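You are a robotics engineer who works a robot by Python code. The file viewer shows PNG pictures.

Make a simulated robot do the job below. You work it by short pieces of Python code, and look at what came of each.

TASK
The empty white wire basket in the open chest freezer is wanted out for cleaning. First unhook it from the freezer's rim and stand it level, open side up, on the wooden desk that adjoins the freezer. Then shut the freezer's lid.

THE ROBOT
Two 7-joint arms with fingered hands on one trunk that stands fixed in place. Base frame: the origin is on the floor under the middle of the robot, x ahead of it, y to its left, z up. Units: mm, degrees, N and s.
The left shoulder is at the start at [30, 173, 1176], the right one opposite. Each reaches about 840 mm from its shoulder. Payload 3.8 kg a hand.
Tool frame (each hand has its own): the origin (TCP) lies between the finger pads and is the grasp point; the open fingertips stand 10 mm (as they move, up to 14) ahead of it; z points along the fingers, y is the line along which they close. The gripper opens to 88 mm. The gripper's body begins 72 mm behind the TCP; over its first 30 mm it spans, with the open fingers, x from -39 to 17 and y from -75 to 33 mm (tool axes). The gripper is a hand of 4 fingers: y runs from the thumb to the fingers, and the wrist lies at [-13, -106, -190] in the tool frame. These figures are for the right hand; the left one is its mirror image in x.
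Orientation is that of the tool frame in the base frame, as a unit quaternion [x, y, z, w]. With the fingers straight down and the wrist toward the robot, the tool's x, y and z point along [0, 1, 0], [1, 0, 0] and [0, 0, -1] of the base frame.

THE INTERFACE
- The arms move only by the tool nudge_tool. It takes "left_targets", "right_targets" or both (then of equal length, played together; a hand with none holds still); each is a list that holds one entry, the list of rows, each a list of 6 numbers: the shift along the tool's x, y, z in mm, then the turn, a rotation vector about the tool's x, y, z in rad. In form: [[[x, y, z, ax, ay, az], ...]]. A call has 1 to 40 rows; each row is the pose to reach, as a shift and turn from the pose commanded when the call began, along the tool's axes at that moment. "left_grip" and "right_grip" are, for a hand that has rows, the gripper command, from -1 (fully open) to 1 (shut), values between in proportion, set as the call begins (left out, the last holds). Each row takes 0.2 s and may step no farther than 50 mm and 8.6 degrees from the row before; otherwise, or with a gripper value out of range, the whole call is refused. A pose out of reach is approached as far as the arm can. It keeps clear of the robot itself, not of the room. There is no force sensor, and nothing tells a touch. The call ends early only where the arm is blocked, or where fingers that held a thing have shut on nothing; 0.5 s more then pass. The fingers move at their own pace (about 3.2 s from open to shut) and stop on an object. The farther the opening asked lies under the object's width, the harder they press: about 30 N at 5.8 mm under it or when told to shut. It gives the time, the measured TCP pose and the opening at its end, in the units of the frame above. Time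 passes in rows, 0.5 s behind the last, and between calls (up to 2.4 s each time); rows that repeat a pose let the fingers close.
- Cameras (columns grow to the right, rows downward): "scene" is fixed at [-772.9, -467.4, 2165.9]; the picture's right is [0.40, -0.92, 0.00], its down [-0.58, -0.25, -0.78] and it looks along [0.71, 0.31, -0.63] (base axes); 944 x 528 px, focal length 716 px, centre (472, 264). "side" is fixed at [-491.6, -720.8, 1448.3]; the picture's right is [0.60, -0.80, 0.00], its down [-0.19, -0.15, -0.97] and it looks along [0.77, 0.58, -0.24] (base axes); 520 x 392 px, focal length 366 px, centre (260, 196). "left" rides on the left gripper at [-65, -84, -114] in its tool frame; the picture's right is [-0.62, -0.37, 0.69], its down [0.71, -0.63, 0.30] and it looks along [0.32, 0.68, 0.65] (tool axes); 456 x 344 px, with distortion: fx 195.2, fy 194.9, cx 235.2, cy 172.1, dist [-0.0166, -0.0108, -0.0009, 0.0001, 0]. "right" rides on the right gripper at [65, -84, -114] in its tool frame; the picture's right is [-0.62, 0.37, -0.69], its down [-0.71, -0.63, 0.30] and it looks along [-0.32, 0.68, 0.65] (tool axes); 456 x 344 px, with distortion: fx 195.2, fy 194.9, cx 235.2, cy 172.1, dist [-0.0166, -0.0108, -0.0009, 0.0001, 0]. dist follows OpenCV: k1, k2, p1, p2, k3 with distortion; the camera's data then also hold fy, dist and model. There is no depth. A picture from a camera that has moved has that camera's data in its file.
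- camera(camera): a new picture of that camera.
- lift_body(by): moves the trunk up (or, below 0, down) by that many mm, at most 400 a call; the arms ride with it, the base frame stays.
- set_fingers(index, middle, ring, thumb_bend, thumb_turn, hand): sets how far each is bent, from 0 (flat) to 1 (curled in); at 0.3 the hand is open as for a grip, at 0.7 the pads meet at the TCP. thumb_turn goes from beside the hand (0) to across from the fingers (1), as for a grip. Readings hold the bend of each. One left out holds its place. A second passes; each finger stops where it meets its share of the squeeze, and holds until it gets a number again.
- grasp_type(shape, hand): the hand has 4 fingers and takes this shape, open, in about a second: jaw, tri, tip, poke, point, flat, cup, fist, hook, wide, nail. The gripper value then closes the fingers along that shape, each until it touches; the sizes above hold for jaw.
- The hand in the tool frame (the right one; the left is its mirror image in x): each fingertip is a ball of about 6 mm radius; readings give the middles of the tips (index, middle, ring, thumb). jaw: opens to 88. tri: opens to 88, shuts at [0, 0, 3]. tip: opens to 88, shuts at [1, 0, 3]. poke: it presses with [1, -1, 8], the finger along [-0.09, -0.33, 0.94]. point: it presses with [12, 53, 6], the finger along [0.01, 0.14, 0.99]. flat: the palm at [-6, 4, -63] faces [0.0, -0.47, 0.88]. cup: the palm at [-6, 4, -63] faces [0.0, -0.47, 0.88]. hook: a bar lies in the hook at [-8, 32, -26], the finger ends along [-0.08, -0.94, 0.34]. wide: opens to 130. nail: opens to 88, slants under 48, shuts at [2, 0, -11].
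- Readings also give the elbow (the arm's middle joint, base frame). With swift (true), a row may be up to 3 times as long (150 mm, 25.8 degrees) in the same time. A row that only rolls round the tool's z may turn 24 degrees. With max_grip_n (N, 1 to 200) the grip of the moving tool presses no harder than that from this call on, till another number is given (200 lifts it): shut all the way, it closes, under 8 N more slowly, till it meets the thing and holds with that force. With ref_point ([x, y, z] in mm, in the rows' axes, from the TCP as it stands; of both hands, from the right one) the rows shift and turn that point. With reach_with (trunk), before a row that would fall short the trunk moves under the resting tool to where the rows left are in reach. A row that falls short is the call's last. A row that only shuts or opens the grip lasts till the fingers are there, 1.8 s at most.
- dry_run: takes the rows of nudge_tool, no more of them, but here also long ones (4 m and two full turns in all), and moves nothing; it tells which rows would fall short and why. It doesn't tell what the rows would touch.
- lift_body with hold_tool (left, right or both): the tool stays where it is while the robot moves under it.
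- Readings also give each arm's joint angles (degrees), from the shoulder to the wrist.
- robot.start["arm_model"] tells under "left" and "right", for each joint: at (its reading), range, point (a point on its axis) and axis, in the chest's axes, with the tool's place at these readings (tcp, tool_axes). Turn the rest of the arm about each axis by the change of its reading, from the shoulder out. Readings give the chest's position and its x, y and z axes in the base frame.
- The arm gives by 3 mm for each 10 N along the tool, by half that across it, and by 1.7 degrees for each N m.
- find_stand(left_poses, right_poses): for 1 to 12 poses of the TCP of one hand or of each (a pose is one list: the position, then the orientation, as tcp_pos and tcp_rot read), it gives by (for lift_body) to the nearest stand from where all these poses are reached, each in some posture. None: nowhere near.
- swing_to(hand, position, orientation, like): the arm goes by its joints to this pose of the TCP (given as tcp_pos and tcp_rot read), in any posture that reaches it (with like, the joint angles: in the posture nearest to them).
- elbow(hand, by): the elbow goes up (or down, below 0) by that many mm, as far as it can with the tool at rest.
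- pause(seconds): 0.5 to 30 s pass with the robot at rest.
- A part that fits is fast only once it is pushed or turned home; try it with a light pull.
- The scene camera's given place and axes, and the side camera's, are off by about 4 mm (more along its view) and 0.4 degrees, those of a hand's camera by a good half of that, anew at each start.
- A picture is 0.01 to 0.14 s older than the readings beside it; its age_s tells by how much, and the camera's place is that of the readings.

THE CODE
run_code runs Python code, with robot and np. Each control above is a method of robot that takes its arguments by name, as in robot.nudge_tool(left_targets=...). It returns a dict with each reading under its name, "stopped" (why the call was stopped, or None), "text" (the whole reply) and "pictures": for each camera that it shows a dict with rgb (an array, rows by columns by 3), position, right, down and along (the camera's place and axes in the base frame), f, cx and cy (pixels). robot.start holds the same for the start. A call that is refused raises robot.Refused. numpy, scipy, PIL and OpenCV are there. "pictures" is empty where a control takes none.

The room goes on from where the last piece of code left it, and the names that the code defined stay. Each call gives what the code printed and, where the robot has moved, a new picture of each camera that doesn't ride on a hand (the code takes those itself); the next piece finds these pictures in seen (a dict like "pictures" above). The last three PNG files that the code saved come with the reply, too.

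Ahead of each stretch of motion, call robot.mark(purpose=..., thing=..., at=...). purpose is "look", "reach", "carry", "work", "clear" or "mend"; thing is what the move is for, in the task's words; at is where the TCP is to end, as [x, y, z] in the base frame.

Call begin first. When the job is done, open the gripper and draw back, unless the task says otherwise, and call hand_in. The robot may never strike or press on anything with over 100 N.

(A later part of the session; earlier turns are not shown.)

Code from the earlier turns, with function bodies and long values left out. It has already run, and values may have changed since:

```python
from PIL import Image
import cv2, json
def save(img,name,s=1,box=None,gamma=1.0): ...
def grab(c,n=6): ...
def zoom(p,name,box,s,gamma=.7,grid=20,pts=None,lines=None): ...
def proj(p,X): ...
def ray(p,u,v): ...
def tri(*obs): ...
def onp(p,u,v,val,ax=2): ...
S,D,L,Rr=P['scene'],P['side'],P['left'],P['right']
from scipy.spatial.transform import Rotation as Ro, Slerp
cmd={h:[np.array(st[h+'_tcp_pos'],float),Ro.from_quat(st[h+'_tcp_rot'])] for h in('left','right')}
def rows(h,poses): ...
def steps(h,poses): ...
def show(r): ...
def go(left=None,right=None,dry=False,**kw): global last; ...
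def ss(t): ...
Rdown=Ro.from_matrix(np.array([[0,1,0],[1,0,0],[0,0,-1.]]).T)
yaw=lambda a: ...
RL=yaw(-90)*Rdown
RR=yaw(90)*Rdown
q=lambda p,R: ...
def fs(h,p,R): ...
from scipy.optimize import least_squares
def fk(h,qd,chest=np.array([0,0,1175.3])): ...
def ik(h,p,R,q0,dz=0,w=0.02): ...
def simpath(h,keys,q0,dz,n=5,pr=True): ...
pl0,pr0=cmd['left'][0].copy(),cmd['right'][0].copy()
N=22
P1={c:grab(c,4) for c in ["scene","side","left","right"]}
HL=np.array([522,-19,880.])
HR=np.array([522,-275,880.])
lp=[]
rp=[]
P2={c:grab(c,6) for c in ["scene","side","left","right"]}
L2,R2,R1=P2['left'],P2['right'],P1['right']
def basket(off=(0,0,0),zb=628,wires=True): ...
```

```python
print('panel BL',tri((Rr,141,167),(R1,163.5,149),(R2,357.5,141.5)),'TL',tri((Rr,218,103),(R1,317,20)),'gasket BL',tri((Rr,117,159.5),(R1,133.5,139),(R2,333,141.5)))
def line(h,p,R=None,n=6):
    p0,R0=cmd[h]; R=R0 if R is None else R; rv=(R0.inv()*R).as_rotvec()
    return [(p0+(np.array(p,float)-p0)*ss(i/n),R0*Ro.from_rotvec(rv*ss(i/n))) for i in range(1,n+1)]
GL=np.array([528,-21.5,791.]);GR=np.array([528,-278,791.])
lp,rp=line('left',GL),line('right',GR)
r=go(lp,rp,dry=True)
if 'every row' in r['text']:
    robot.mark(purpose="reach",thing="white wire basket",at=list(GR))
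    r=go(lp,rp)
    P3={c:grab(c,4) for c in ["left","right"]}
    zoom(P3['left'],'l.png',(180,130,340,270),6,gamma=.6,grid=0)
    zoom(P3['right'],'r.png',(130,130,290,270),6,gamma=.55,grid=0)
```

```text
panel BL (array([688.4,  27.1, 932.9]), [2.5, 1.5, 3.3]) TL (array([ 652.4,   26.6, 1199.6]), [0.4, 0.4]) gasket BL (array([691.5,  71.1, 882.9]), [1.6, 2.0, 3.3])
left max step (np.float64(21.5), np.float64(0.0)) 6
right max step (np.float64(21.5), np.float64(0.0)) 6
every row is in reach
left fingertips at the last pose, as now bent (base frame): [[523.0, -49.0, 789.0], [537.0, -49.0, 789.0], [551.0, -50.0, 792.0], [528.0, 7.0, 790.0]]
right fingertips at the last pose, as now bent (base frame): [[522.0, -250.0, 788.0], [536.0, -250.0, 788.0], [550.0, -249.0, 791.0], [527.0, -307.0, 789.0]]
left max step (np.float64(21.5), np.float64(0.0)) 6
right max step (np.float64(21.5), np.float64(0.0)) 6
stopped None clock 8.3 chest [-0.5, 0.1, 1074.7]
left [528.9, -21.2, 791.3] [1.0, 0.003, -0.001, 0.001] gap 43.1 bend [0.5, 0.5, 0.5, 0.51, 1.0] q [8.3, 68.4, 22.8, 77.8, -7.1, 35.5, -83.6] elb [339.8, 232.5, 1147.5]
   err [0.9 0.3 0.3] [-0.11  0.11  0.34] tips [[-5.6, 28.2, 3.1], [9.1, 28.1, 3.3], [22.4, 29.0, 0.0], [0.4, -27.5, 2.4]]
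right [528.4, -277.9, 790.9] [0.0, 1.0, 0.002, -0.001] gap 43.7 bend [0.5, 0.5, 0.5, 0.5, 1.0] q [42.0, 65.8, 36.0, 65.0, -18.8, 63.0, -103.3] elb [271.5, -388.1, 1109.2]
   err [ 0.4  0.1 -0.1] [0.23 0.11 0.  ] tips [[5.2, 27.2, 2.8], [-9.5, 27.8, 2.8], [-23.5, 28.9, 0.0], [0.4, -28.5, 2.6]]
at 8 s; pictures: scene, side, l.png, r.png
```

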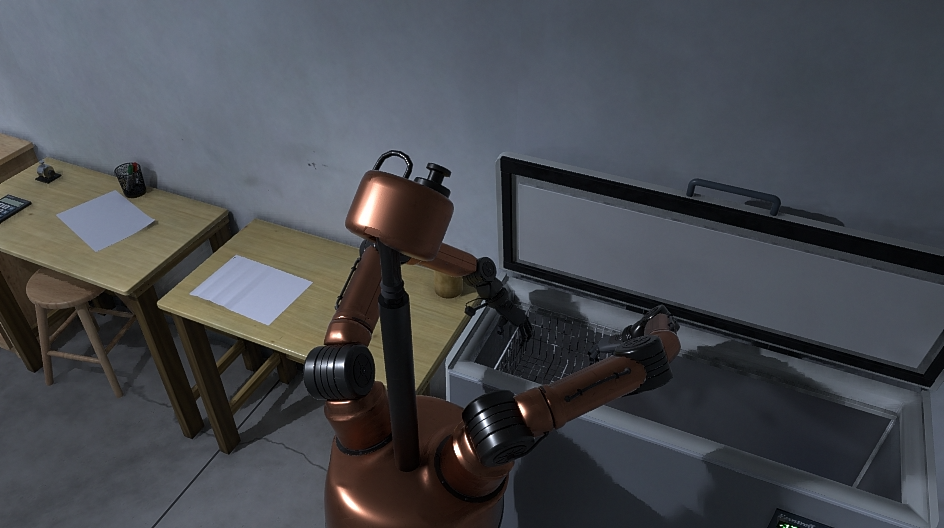

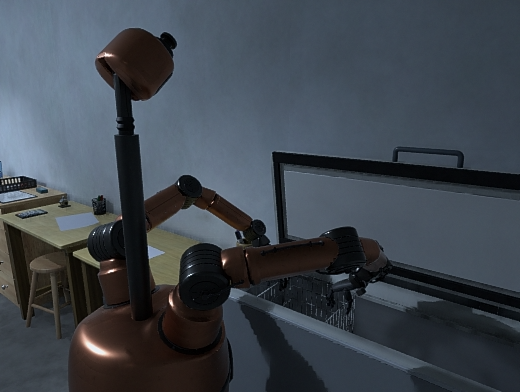

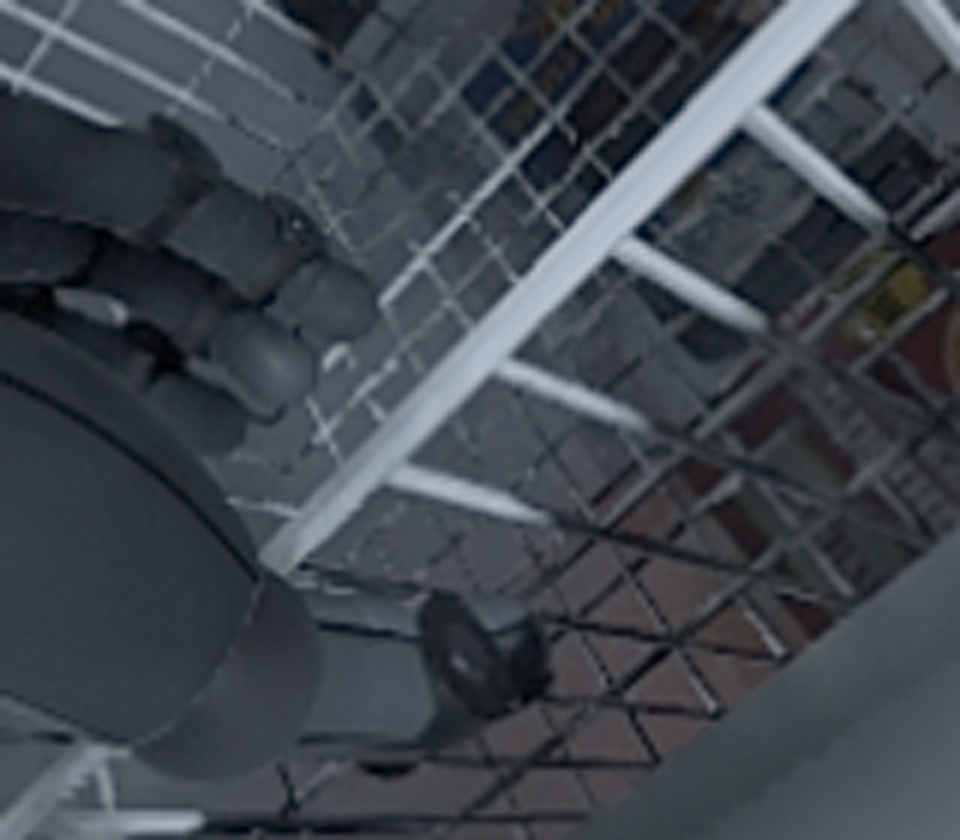

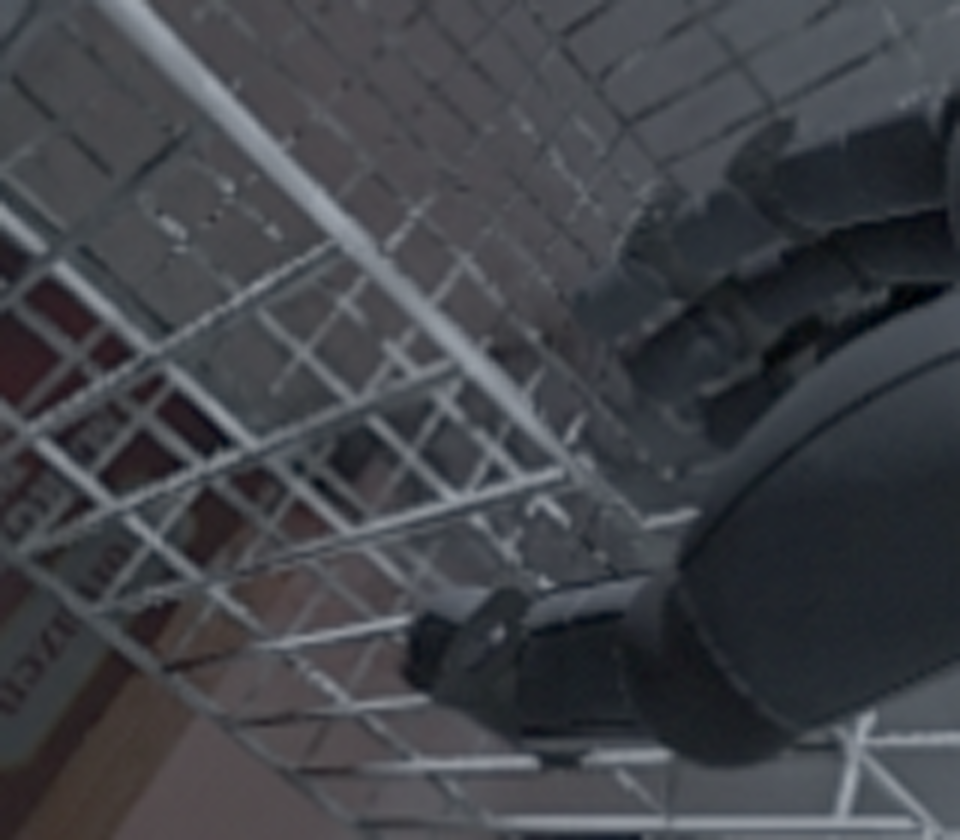

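```python
L3,R3=P3['left'],P3['right']
print(onp(L3,180+480/6-.5,130+350/6-.5,796),onp(R3,130+470/6-.5,130+358/6-.5,796))
r=go([tuple(cmd['left'])],[tuple(cmd['right'])],left_grip=1,right_grip=1)
P4={c:grab(c,4) for c in ["left","right"]}
zoom(P4['left'],'l.png',(180,130,340,270),6,gamma=.6,grid=0)
zoom(P4['right'],'r.png',(130,130,290,270),6,gamma=.55,grid=0)
```

```text
[508.  -22.1 796. ] [ 504.4 -281.2  796. ]
left max step (np.float64(0.0), np.float64(0.0)) 1
right max step (np.float64(0.0), np.float64(0.0)) 1
stopped None clock 11.6 chest [0.8, -0.1, 1075.6]
left [529.3, -21.5, 792.9] [1.0, 0.001, -0.002, 0.002] gap 0.0 bend [0.7, 0.71, 0.7, 0.69, 1.0] q [8.3, 68.4, 22.9, 77.7, -7.1, 35.7, -83.6] elb [342.6, 231.9, 1146.9]
   err [1.3 0.  1.9] [-0.23  0.23  0.11] tips [[-6.2, 2.9, 3.7], [7.0, 4.5, 3.7], [23.1, 4.2, 1.3], [0.2, -6.9, 1.2]]
right [528.3, -277.9, 790.9] [-0.002, 1.0, 0.003, -0.002] gap 0.3 bend [0.71, 0.71, 0.71, 0.68, 1.0] q [42.0, 65.9, 36.1, 64.9, -18.8, 63.4, -103.5] elb [269.8, -387.0, 1108.2]
   err [ 0.3  0.1 -0.1] [0.34 0.23 0.23] tips [[4.4, 3.6, 2.6], [-9.4, 3.0, 3.3], [-23.2, 3.3, 1.1], [-0.4, -8.4, 2.2]]
at 12 s; pictures: scene, side, l.png, r.png
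```

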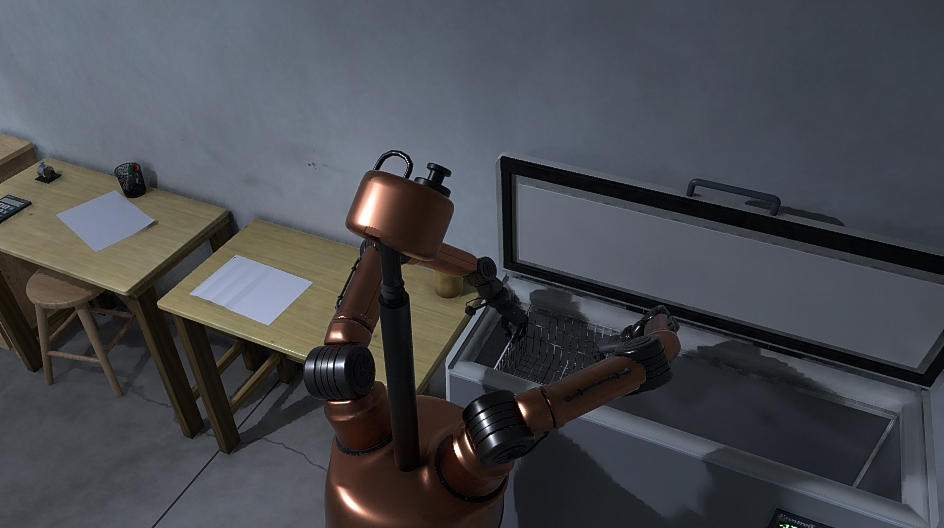

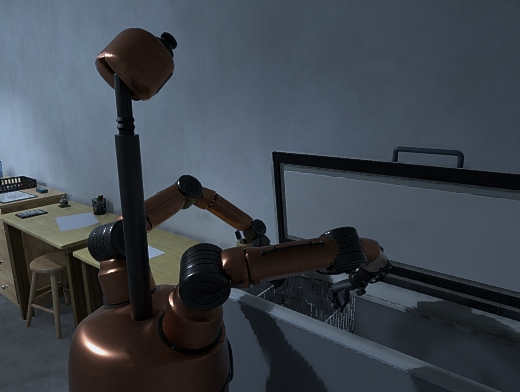

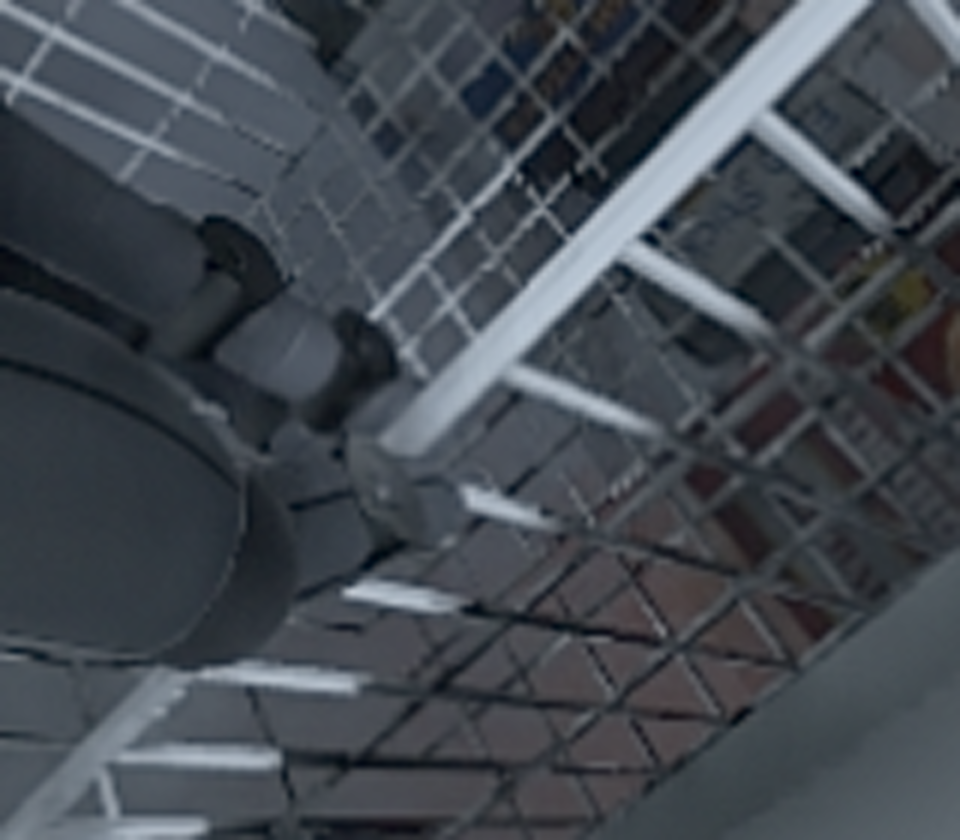

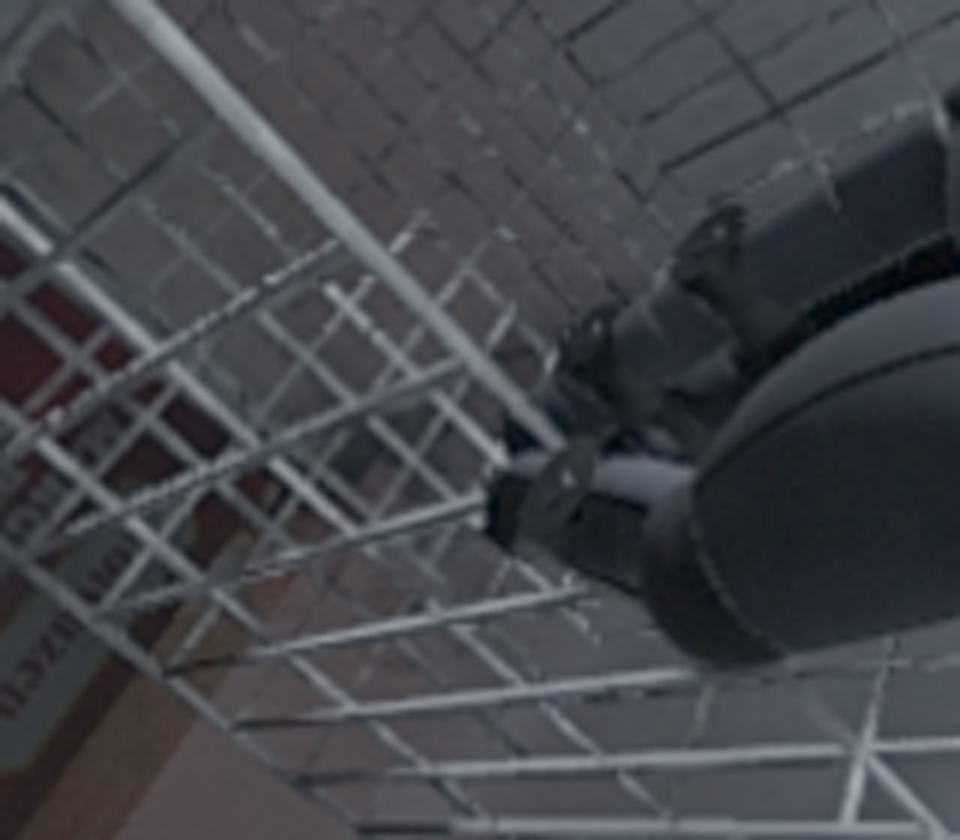

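```python
from scipy.interpolate import PchipInterpolator
def spline(keys,n,prof=ss):
    k=np.array(keys,float);d=np.r_[0,np.cumsum(np.linalg.norm(np.diff(k[:,:3],axis=0),axis=1))]
    f=PchipInterpolator(d/d[-1],k)
    return [f(prof(i/n)) for i in range(1,n+1)]
def both(offs): return [(GL+o,RL) for o in offs],[(GR+o,RR) for o in offs]
offs=spline([(0,0,0),(0,0,172),(-10,0,200),(-35,12,230),(-65,70,240),(-79,200,240),(-79,390,238),(-79,460,205),(-79,473,160),(-79,473,115)],36)
r=go(*both(offs),dry=True)
robot.mark(purpose="carry",thing="white wire basket",at=[449,195,910])
r=go(*both(spline([(0,0,0),(0,0,60)],6)))
P5={c:grab(c,4) for c in ["left","right"]}
zoom(P5['left'],'l.png',(130,0,456,344),3,gamma=.6,grid=0,lines=basket((0,0,60),wires=False))
zoom(P5['right'],'r.png',(0,0,330,344),3,gamma=.55,grid=0,lines=basket((0,0,60),wires=False))
```

```text
left max step (np.float64(35.2), np.float64(0.0)) 36
right max step (np.float64(35.2), np.float64(0.0)) 36
every row is in reach
left fingertips at the last pose, as now bent (base frame): [[443.0, 449.0, 903.0], [456.0, 448.0, 904.0], [472.0, 448.0, 906.0], [449.0, 459.0, 905.0]]
right fingertips at the last pose, as now bent (base frame): [[444.0, 198.0, 904.0], [458.0, 198.0, 904.0], [472.0, 198.0, 906.0], [449.0, 187.0, 905.0]]
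left max step (np.float64(14.4), np.float64(0.0)) 6
right max step (np.float64(14.4), np.float64(0.0)) 6
stopped None clock 13.3 chest [0.8, -0.1, 1075.6]
left [527.3, -20.4, 851.6] [1.0, 0.001, -0.002, 0.002] gap 0.0 bend [0.7, 0.71, 0.71, 0.69, 1.0] q [6.8, 61.1, 24.0, 80.4, -6.0, 39.4, -80.3] elb [326.2, 236.2, 1189.5]
   err [-0.7  1.1  0.6] [-0.23  0.23  0.11] tips [[-6.2, 2.9, 3.7], [7.0, 4.5, 3.7], [23.1, 4.2, 1.3], [0.2, -6.9, 1.2]]
right [526.9, -275.9, 850.4] [-0.003, 1.0, 0.002, -0.002] gap 0.3 bend [0.71, 0.71, 0.71, 0.68, 1.0] q [41.7, 58.8, 37.8, 68.3, -16.7, 66.4, -100.6] elb [258.2, -388.4, 1147.3]
   err [-1.1  2.1 -0.6] [0.23 0.23 0.34] tips [[4.4, 3.6, 2.6], [-9.5, 2.2, 3.4], [-23.2, 3.3, 1.1], [-0.4, -8.4, 2.2]]
at 13 s; pictures: scene, side, l.png, r.png
```

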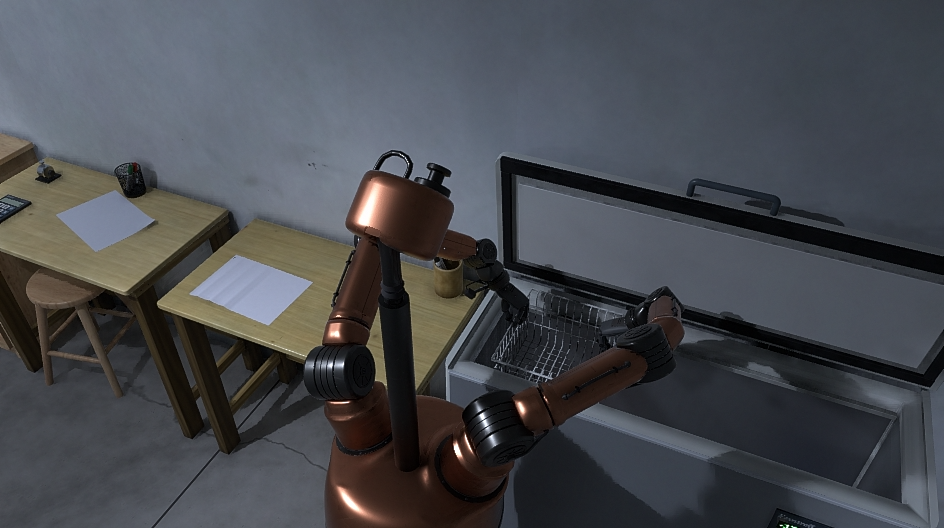

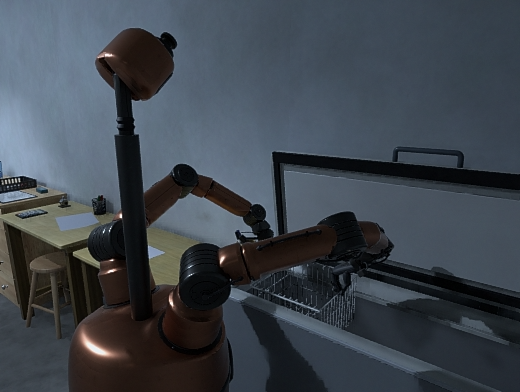

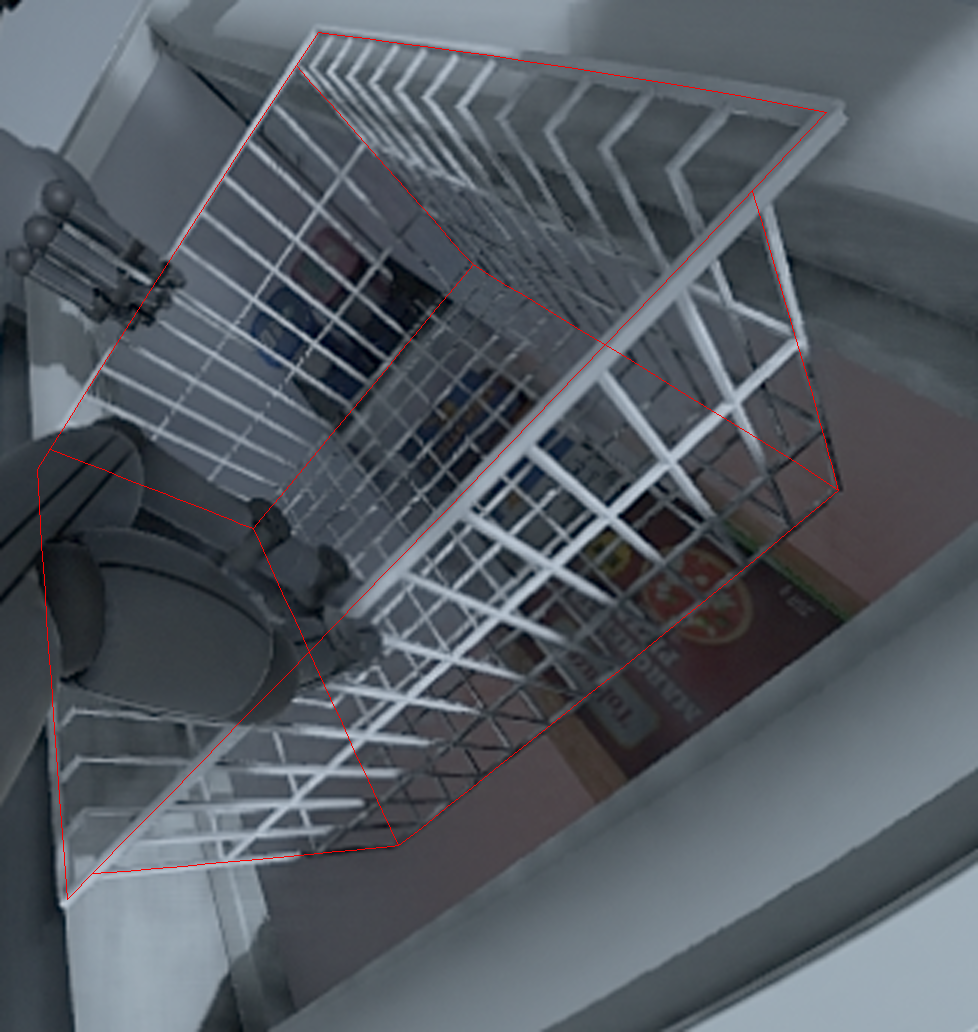

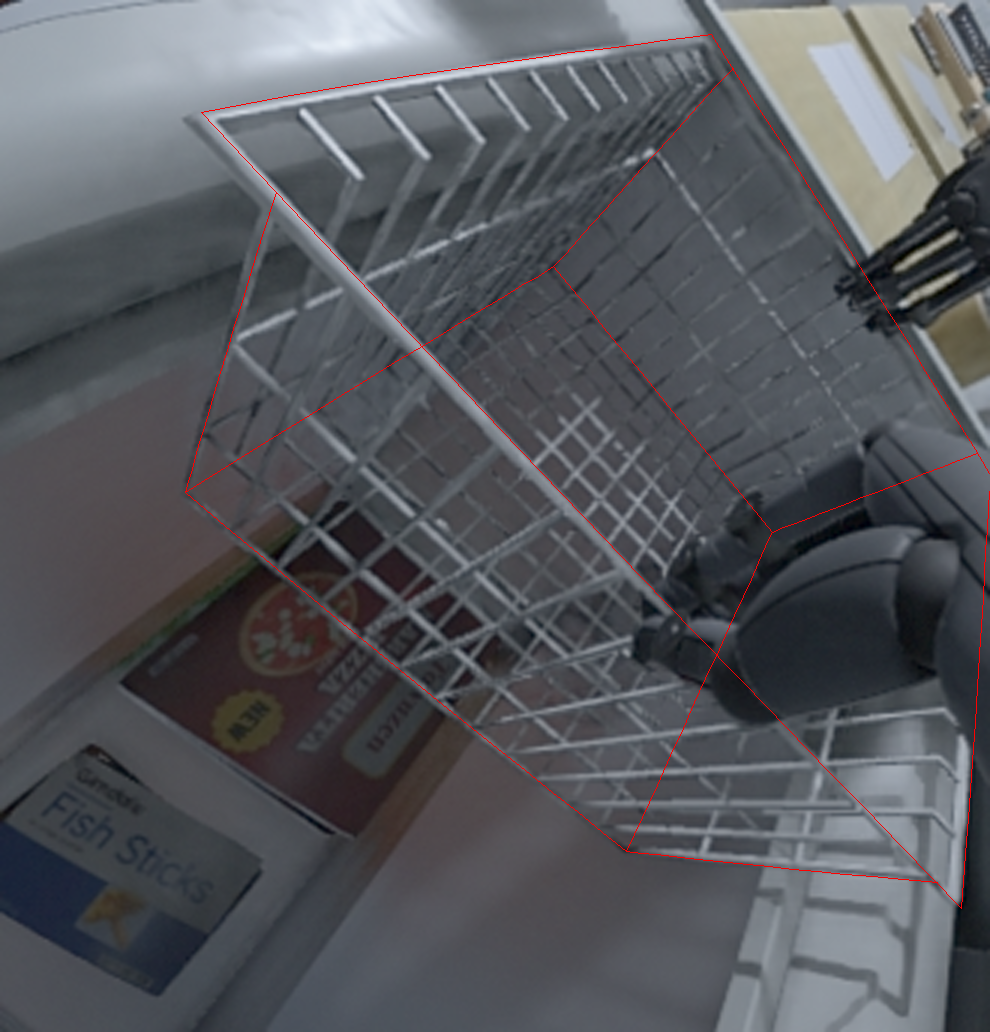

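```python
offs=spline([(0,0,60),(0,0,174),(-10,0,202),(-35,12,230),(-65,70,240),(-79,200,240),(-79,390,238),(-79,458,208),(-79,473,170),(-79,473,150)],36)
robot.mark(purpose="carry",thing="white wire basket",at=[449,195,910])
r=go(*both(offs))
P6={c:grab(c,6) for c in ["left","right","scene","side"]}
zoom(P6['left'],'l.png',(0,0,456,344),3,gamma=.8,lines=basket(offs[-1],wires=False))
zoom(P6['right'],'r.png',(0,0,456,344),3,gamma=.8,lines=basket(offs[-1],wires=False))
```

```text
left max step (np.float64(30.4), np.float64(0.0)) 36
right max step (np.float64(30.4), np.float64(0.0)) 36
stopped None clock 21.0 chest [1.0, -0.1, 1075.1]
left [450.0, 452.7, 942.3] [1.0, 0.0, -0.002, 0.002] gap 0.0 bend [0.7, 0.71, 0.71, 0.69, 1.0] q [48.9, 46.1, 22.6, 55.8, -1.6, 89.7, -121.3] elb [211.6, 413.5, 1200.8]
   err [1.  1.2 1.3] [-0.23  0.23 -0.  ] tips [[-4.2, 2.2, 4.5], [10.8, 4.4, 3.3], [22.8, 4.1, -0.2], [0.2, -6.9, 1.2]]
right [448.7, 195.8, 942.8] [-0.005, 1.0, 0.003, -0.002] gap 0.3 bend [0.71, 0.71, 0.71, 0.68, 1.0] q [-11.6, 58.9, 32.0, 83.9, -20.3, 35.1, -46.7] elb [312.4, -149.0, 1236.2]
   err [-0.3  0.8  1.8] [0.34 0.23 0.57] tips [[4.0, 1.4, 2.7], [-9.6, 2.1, 2.5], [-22.9, 3.1, 0.7], [-0.4, -8.4, 2.2]]
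at 21 s; pictures: scene, side, l.png, r.png
```

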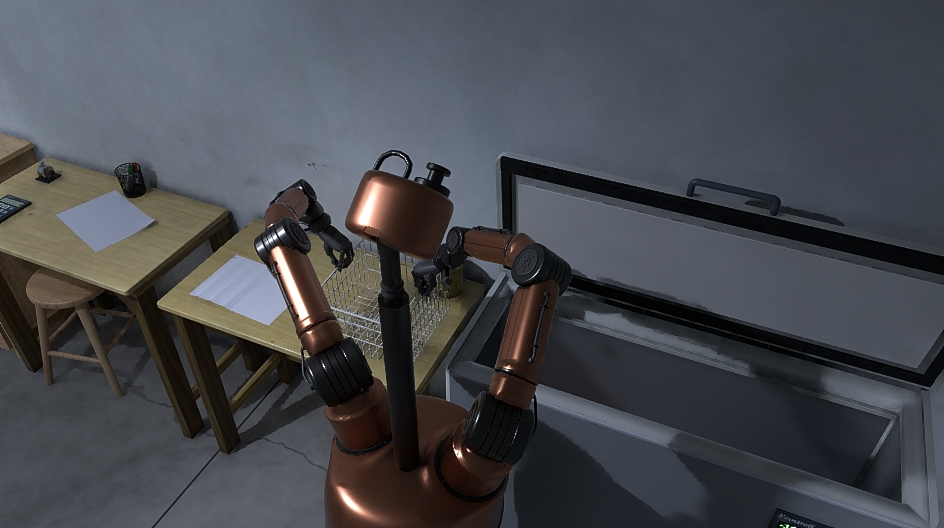

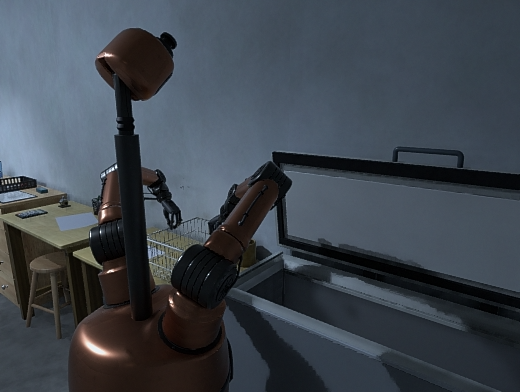

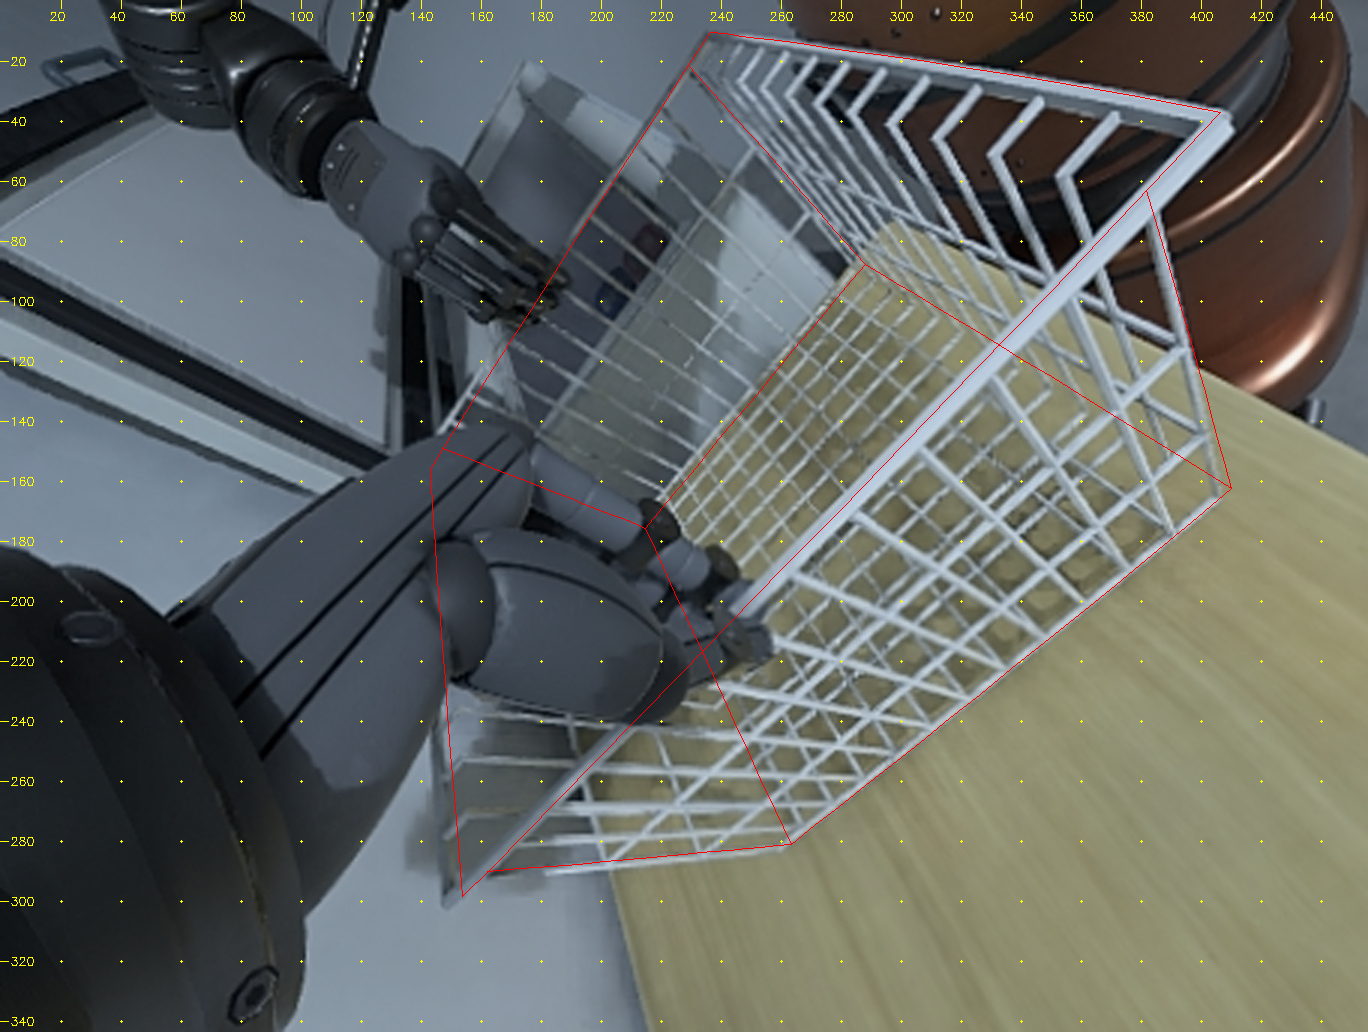

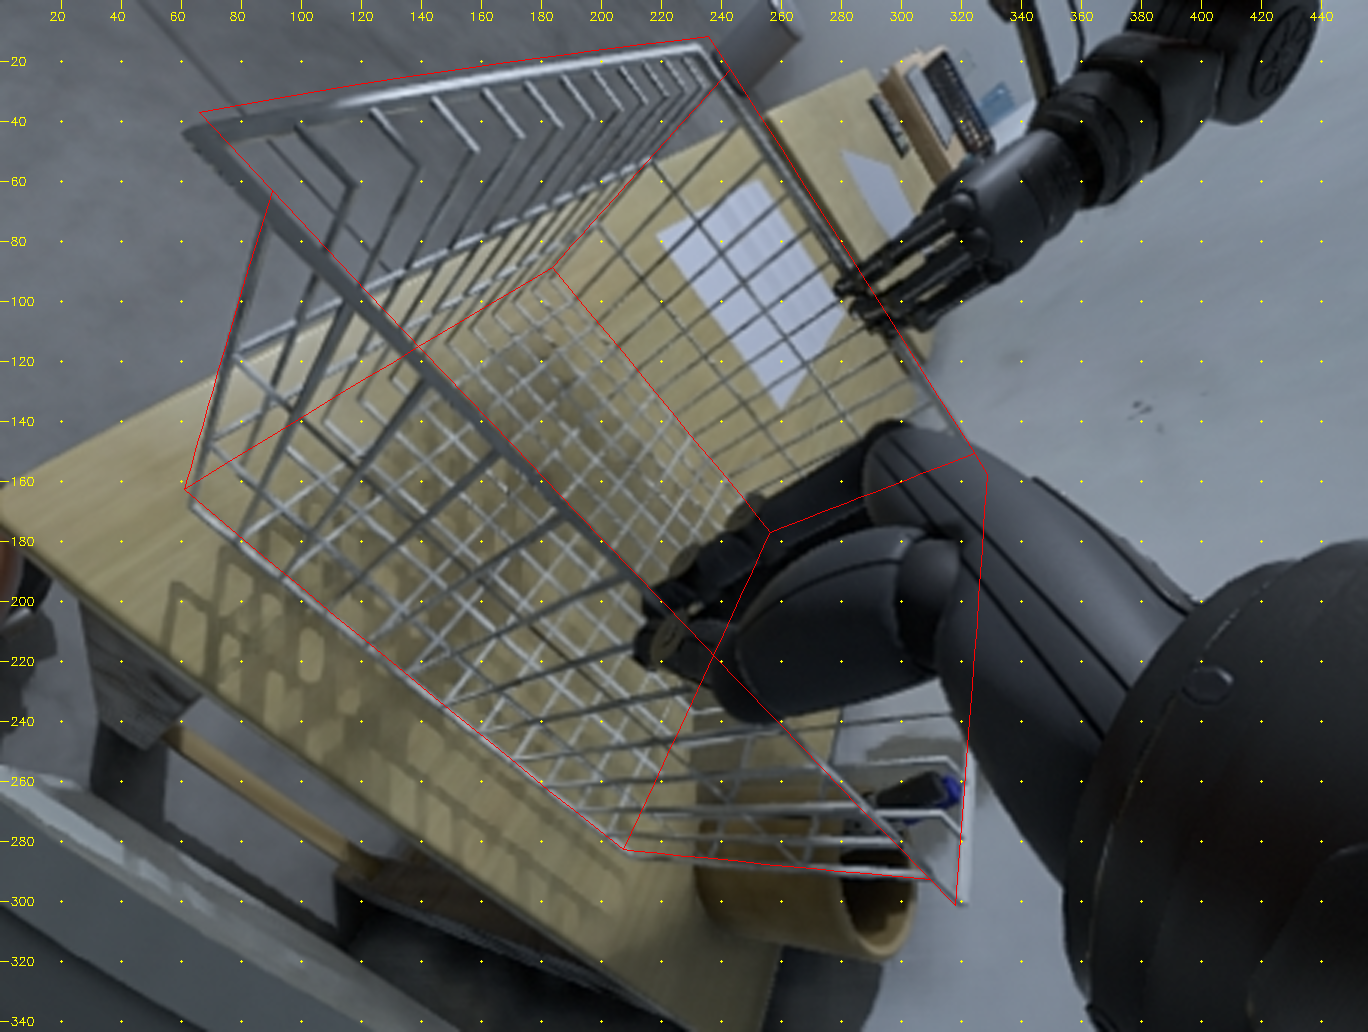

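```python
L6,R6=P6['left'],P6['right']
print('desk near right',tri((L6,297,72.5),(L,390.5,316.5)))
print('paper',tri((S,312,283),(L,255,303),(R6,259.5,136.5)),tri((L,255,303),(R6,259.5,136.5)),tri((S,268.5,325),(R6,218,77.5)))
for z in (738,742,746,750):
    print(z,'front',onp(L6,440,141.5,z),onp(L6,320,82,z),onp(R6,20,151,z),onp(R6,230,48,z),onp(L,350,339,z),'right',onp(R6,40,203,z),onp(R6,200,319,z),onp(L6,280,91,z),'paper',onp(R6,259.5,136.5,z),onp(R6,218,77.5,z),onp(R6,251.5,58.5,z))
# fit basket pose
mod={'TNL':(385,-21.5,796),'TNR':(385,-278,796),'TFL':(673,-21.5,796),'TFR':(673,-278,796),'BNL':(402.5,-21.5,628),'BNR':(402.5,-278,628),'BFL':(655.5,-21.5,628),'BFR':(655.5,-278,628)}
obs=[(L6,'TNL',408,39),(L6,'TNR',235,12),(L6,'TFL',148.5,300.5),(L6,'BNL',407,165),(L6,'BFL',261,282),(R6,'TNR',63,45),(R6,'TNL',233,16.5),(R6,'TFR',321,300),(R6,'BNR',63,168),(R6,'BFR',210,284)]
c0=np.array([529,-149.75,796])
def bp(x,k): return Ro.from_rotvec(np.radians(x[3:6])).apply((np.array(mod[k])-c0)*[1,1+x[6]/256,1+x[7]/168])+c0+x[:3]
s=least_squares(lambda x:np.concatenate([proj(p,bp(x,k))-[u,v] for p,k,u,v in obs]),[-79,473,150,0,0,0,0,0])
print(s.x.round(1),s.fun.round(1));print({k:bp(s.x,k).round() for k in mod})
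```

```text
desk near right (array([280.8, 153.8, 751.8]), [0.8, 0.8])
paper (array([552.6, 651.1, 734. ]), [2.8, 1.8, 1.1]) (array([551.7, 648.8, 734.2]), [0.3, 0.3]) (array([337.6, 653.8, 742.6]), [4.0, 4.0])
738 front [275.  443.8 738. ] [274.5 213.6 738. ] [278.4 186.2 738. ] [276.8 839.3 738. ] [278.6 319.8 738. ] right [339.6 157.2 738. ] [621.3 156.5 738. ] [329.9 131.5 738. ] paper [549.5 642.5 738. ] [335.5 654.7 738. ] [344.7 950.3 738. ]
742 front [276.4 445.  742. ] [275.9 217.7 742. ] [279.8 185.3 742. ] [278.2 830.2 742. ] [278.9 318.1 742. ] right [340.2 156.6 742. ] [618.3 155.9 742. ] [330.6 136.6 742. ] paper [547.4 635.8 742. ] [336.1 647.9 742. ] [345.2 939.7 742. ]
746 front [277.8 446.1 746. ] [277.3 221.7 746. ] [281.1 184.3 746. ] [279.6 821.  746. ] [279.3 316.3 746. ] right [340.7 156.  746. ] [615.4 155.3 746. ] [331.3 141.6 746. ] paper [545.4 629.1 746. ] [336.7 641.1 746. ] [345.7 929.2 746. ]
750 front [279.2 447.3 750. ] [278.7 225.7 750. ] [282.5 183.4 750. ] [280.9 811.8 750. ] [279.6 314.6 750. ] right [341.3 155.4 750. ] [612.4 154.8 750. ] [332.  146.7 750. ] paper [543.3 622.4 750. ] [337.3 634.2 750. ] [346.2 918.6 750. ]
[-79.1 472.8 150.1   0.   -1.5   0.5   1.    1.1] [-0.8  0.6  2.2  0.9  2.2 -0.6  0.3  0.3  0.3  1.1  0.3 -0.8  0.2 -3.5
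  1.1  1.5  0.5  0.4  0.8  0.3]
{'TNL': array([305., 451., 942.]), 'TNR': array([307., 193., 942.]), 'TFL': array([593., 453., 950.]), 'TFR': array([595., 196., 950.]), 'BNL': array([327., 451., 774.]), 'BNR': array([329., 193., 774.]), 'BFL': array([580., 453., 780.]), 'BFR': array([582., 196., 780.])}
at 21 s; pictures: none, as the robot has not moved
```

```python
V={'S':P2['scene'],'S0':S,'S6':P6['scene'],'D':D,'D6':P6['side'],'L0':L,'R0':Rr,'L1':P1['left'],'R1':R1,'L2':L2,'R2':R2,'L3':L3,'R3':R3,'L5':P5['left'],'R5':P5['right'],'L6':L6,'R6':R6}
def montage(items,name,w=12,s=10,cols=5):
    tiles=[]
    for vn,X,lab in items:
        p=V[vn];u,v=(proj(p,X) if len(X)==3 else X);u=int(round(u));v=int(round(v))
        a=np.pad(np.array(p['rgb'],float),((60,60),(60,60),(0,0)),mode='edge')
        if not(-20<u<p['rgb'].shape[1]+20 and -20<v<p['rgb'].shape[0]+20): continue
        a=a[v+60-w:v+60+w+1,u+60-w:u+60+w+1]
        a=(a-a.min())/(a.max()-a.min()+1e-6);a=(255*a**.8).astype(np.uint8)
        a=np.ascontiguousarray(cv2.resize(a,None,fx=s,fy=s,interpolation=cv2.INTER_CUBIC))
        c=int((w+.5)*s)
        for i in range(-(w//5)*5,w+1,5):
            for j in range(-(w//5)*5,w+1,5): cv2.circle(a,(c+i*s,c+j*s),2 if i==j==0 else 1,(255,0,0) if i==j==0 else (0,255,255),-1)
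        cv2.putText(a,f'{lab} {vn} {u},{v}',(3,14),0,.5,(255,60,60),1)
        a[:,-1]=255;a[-1]=255
        tiles.append(a)
    while len(tiles)%cols: tiles.append(np.zeros_like(tiles[0]))
    Image.fromarray(np.vstack([np.hstack(tiles[i:i+cols]) for i in range(0,len(tiles),cols)])).save(name)
kn=tri((S,374,336),(L,316,300));print(kn)
it=[(v,(548,643,741),'pA') for v in('S','L0','L1','R2','R6')]+[(v,(338,652,742),'pB') for v in('S','R2','R6')]+[(v,kn[0],'knot') for v in('S0','L0','L1')]+[(v,(280,154,748),'dNR') for v in('L0','L1','L6','S')]+[(v,(745,152,748),'dFR') for v in('S0','R0','R1')]+[(v,(563,945,741),'pC') for v in('S','L0')]
montage(it,'m.png')
zoom(L6,'l.png',(200,50,340,190),7,gamma=1)
```

```text
(array([427.9, 358.7, 737.5]), [4.1, 4.1])
at 21 s; pictures: m.png, l.png
```

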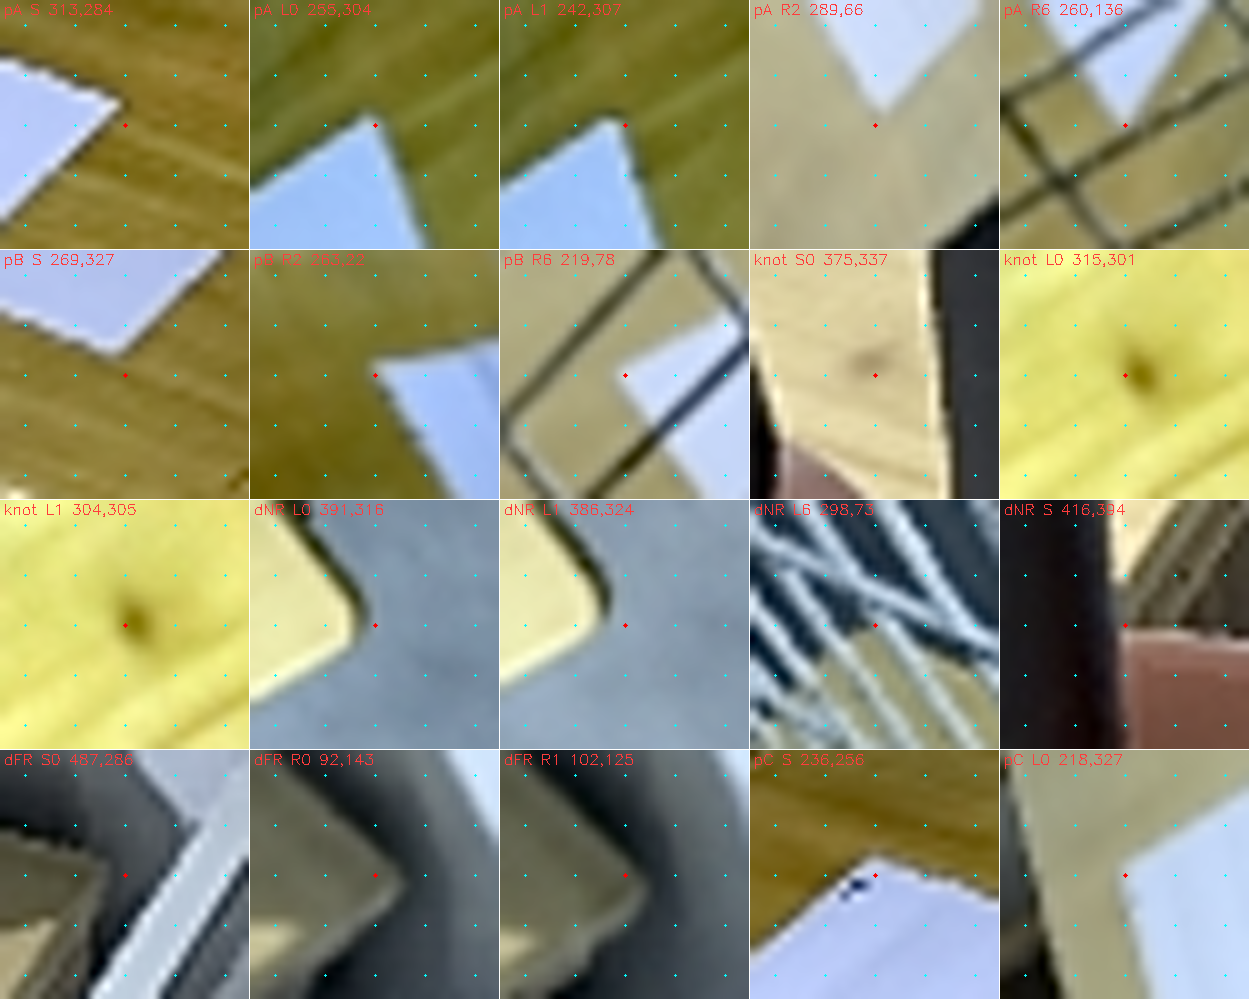

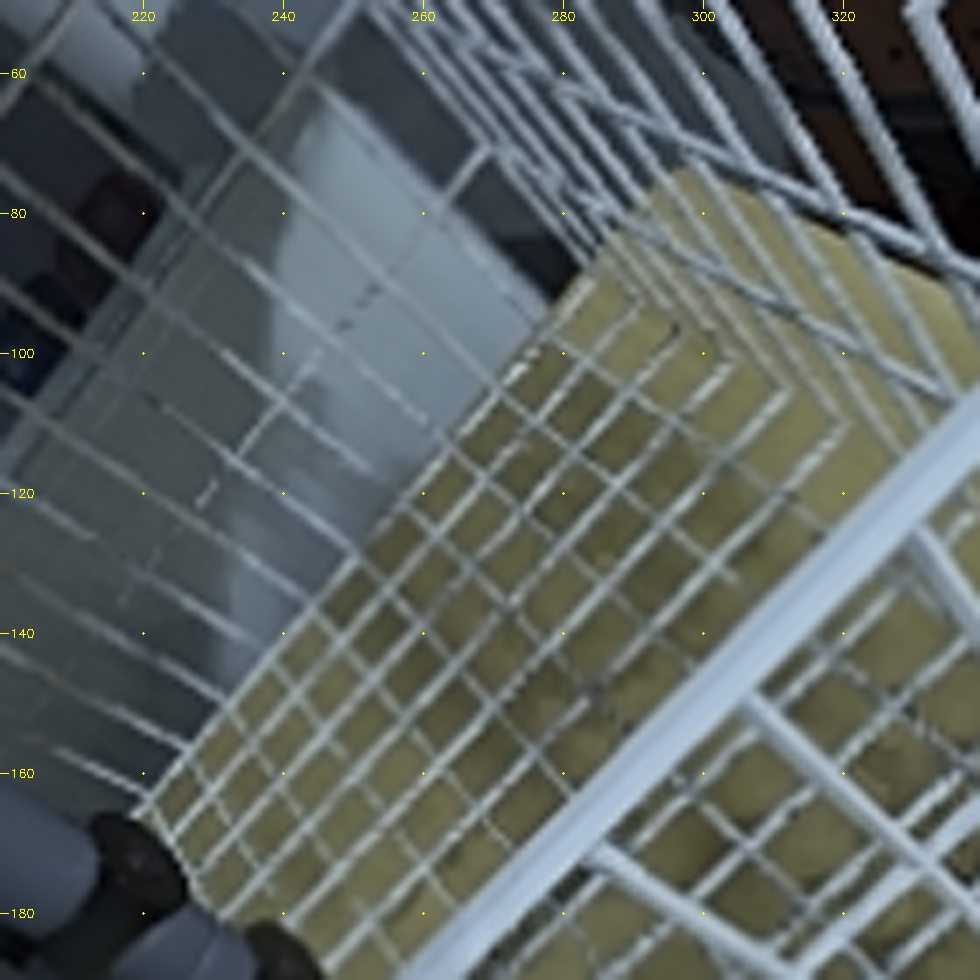

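```python
it=[(v,(644,75,1270),'gTL') for v in('S','D6','L0','L1')]+[(v,(690,72,885),'gBL') for v in('S','D6','R0','R1','R2')]+[(v,(654,27,1199),'pTL') for v in('S','D6','L0','L1','R0','R1')]+[(v,(688,27,933),'pBL') for v in('S','D6','R0','R1','R2')]
montage(it,'m.png')
it=[(v,(676,288,900),'pen') for v in('S0','D','L0','R0','R1','R2','R6')]+[(v,(650,-376,1312),'hL') for v in('S','D6','L6')]+[(v,(648,-550,1314),'hR') for v in('S','D6','L6')]+[(v,(673,-21.5,796),'bFL') for v in('D','R0','R1','L2')]+[(v,(673,-278,796),'bFR') for v in('D','S0','R2')]
montage(it,'m2.png')
```

```text
at 21 s; pictures: m.png, m2.png
```

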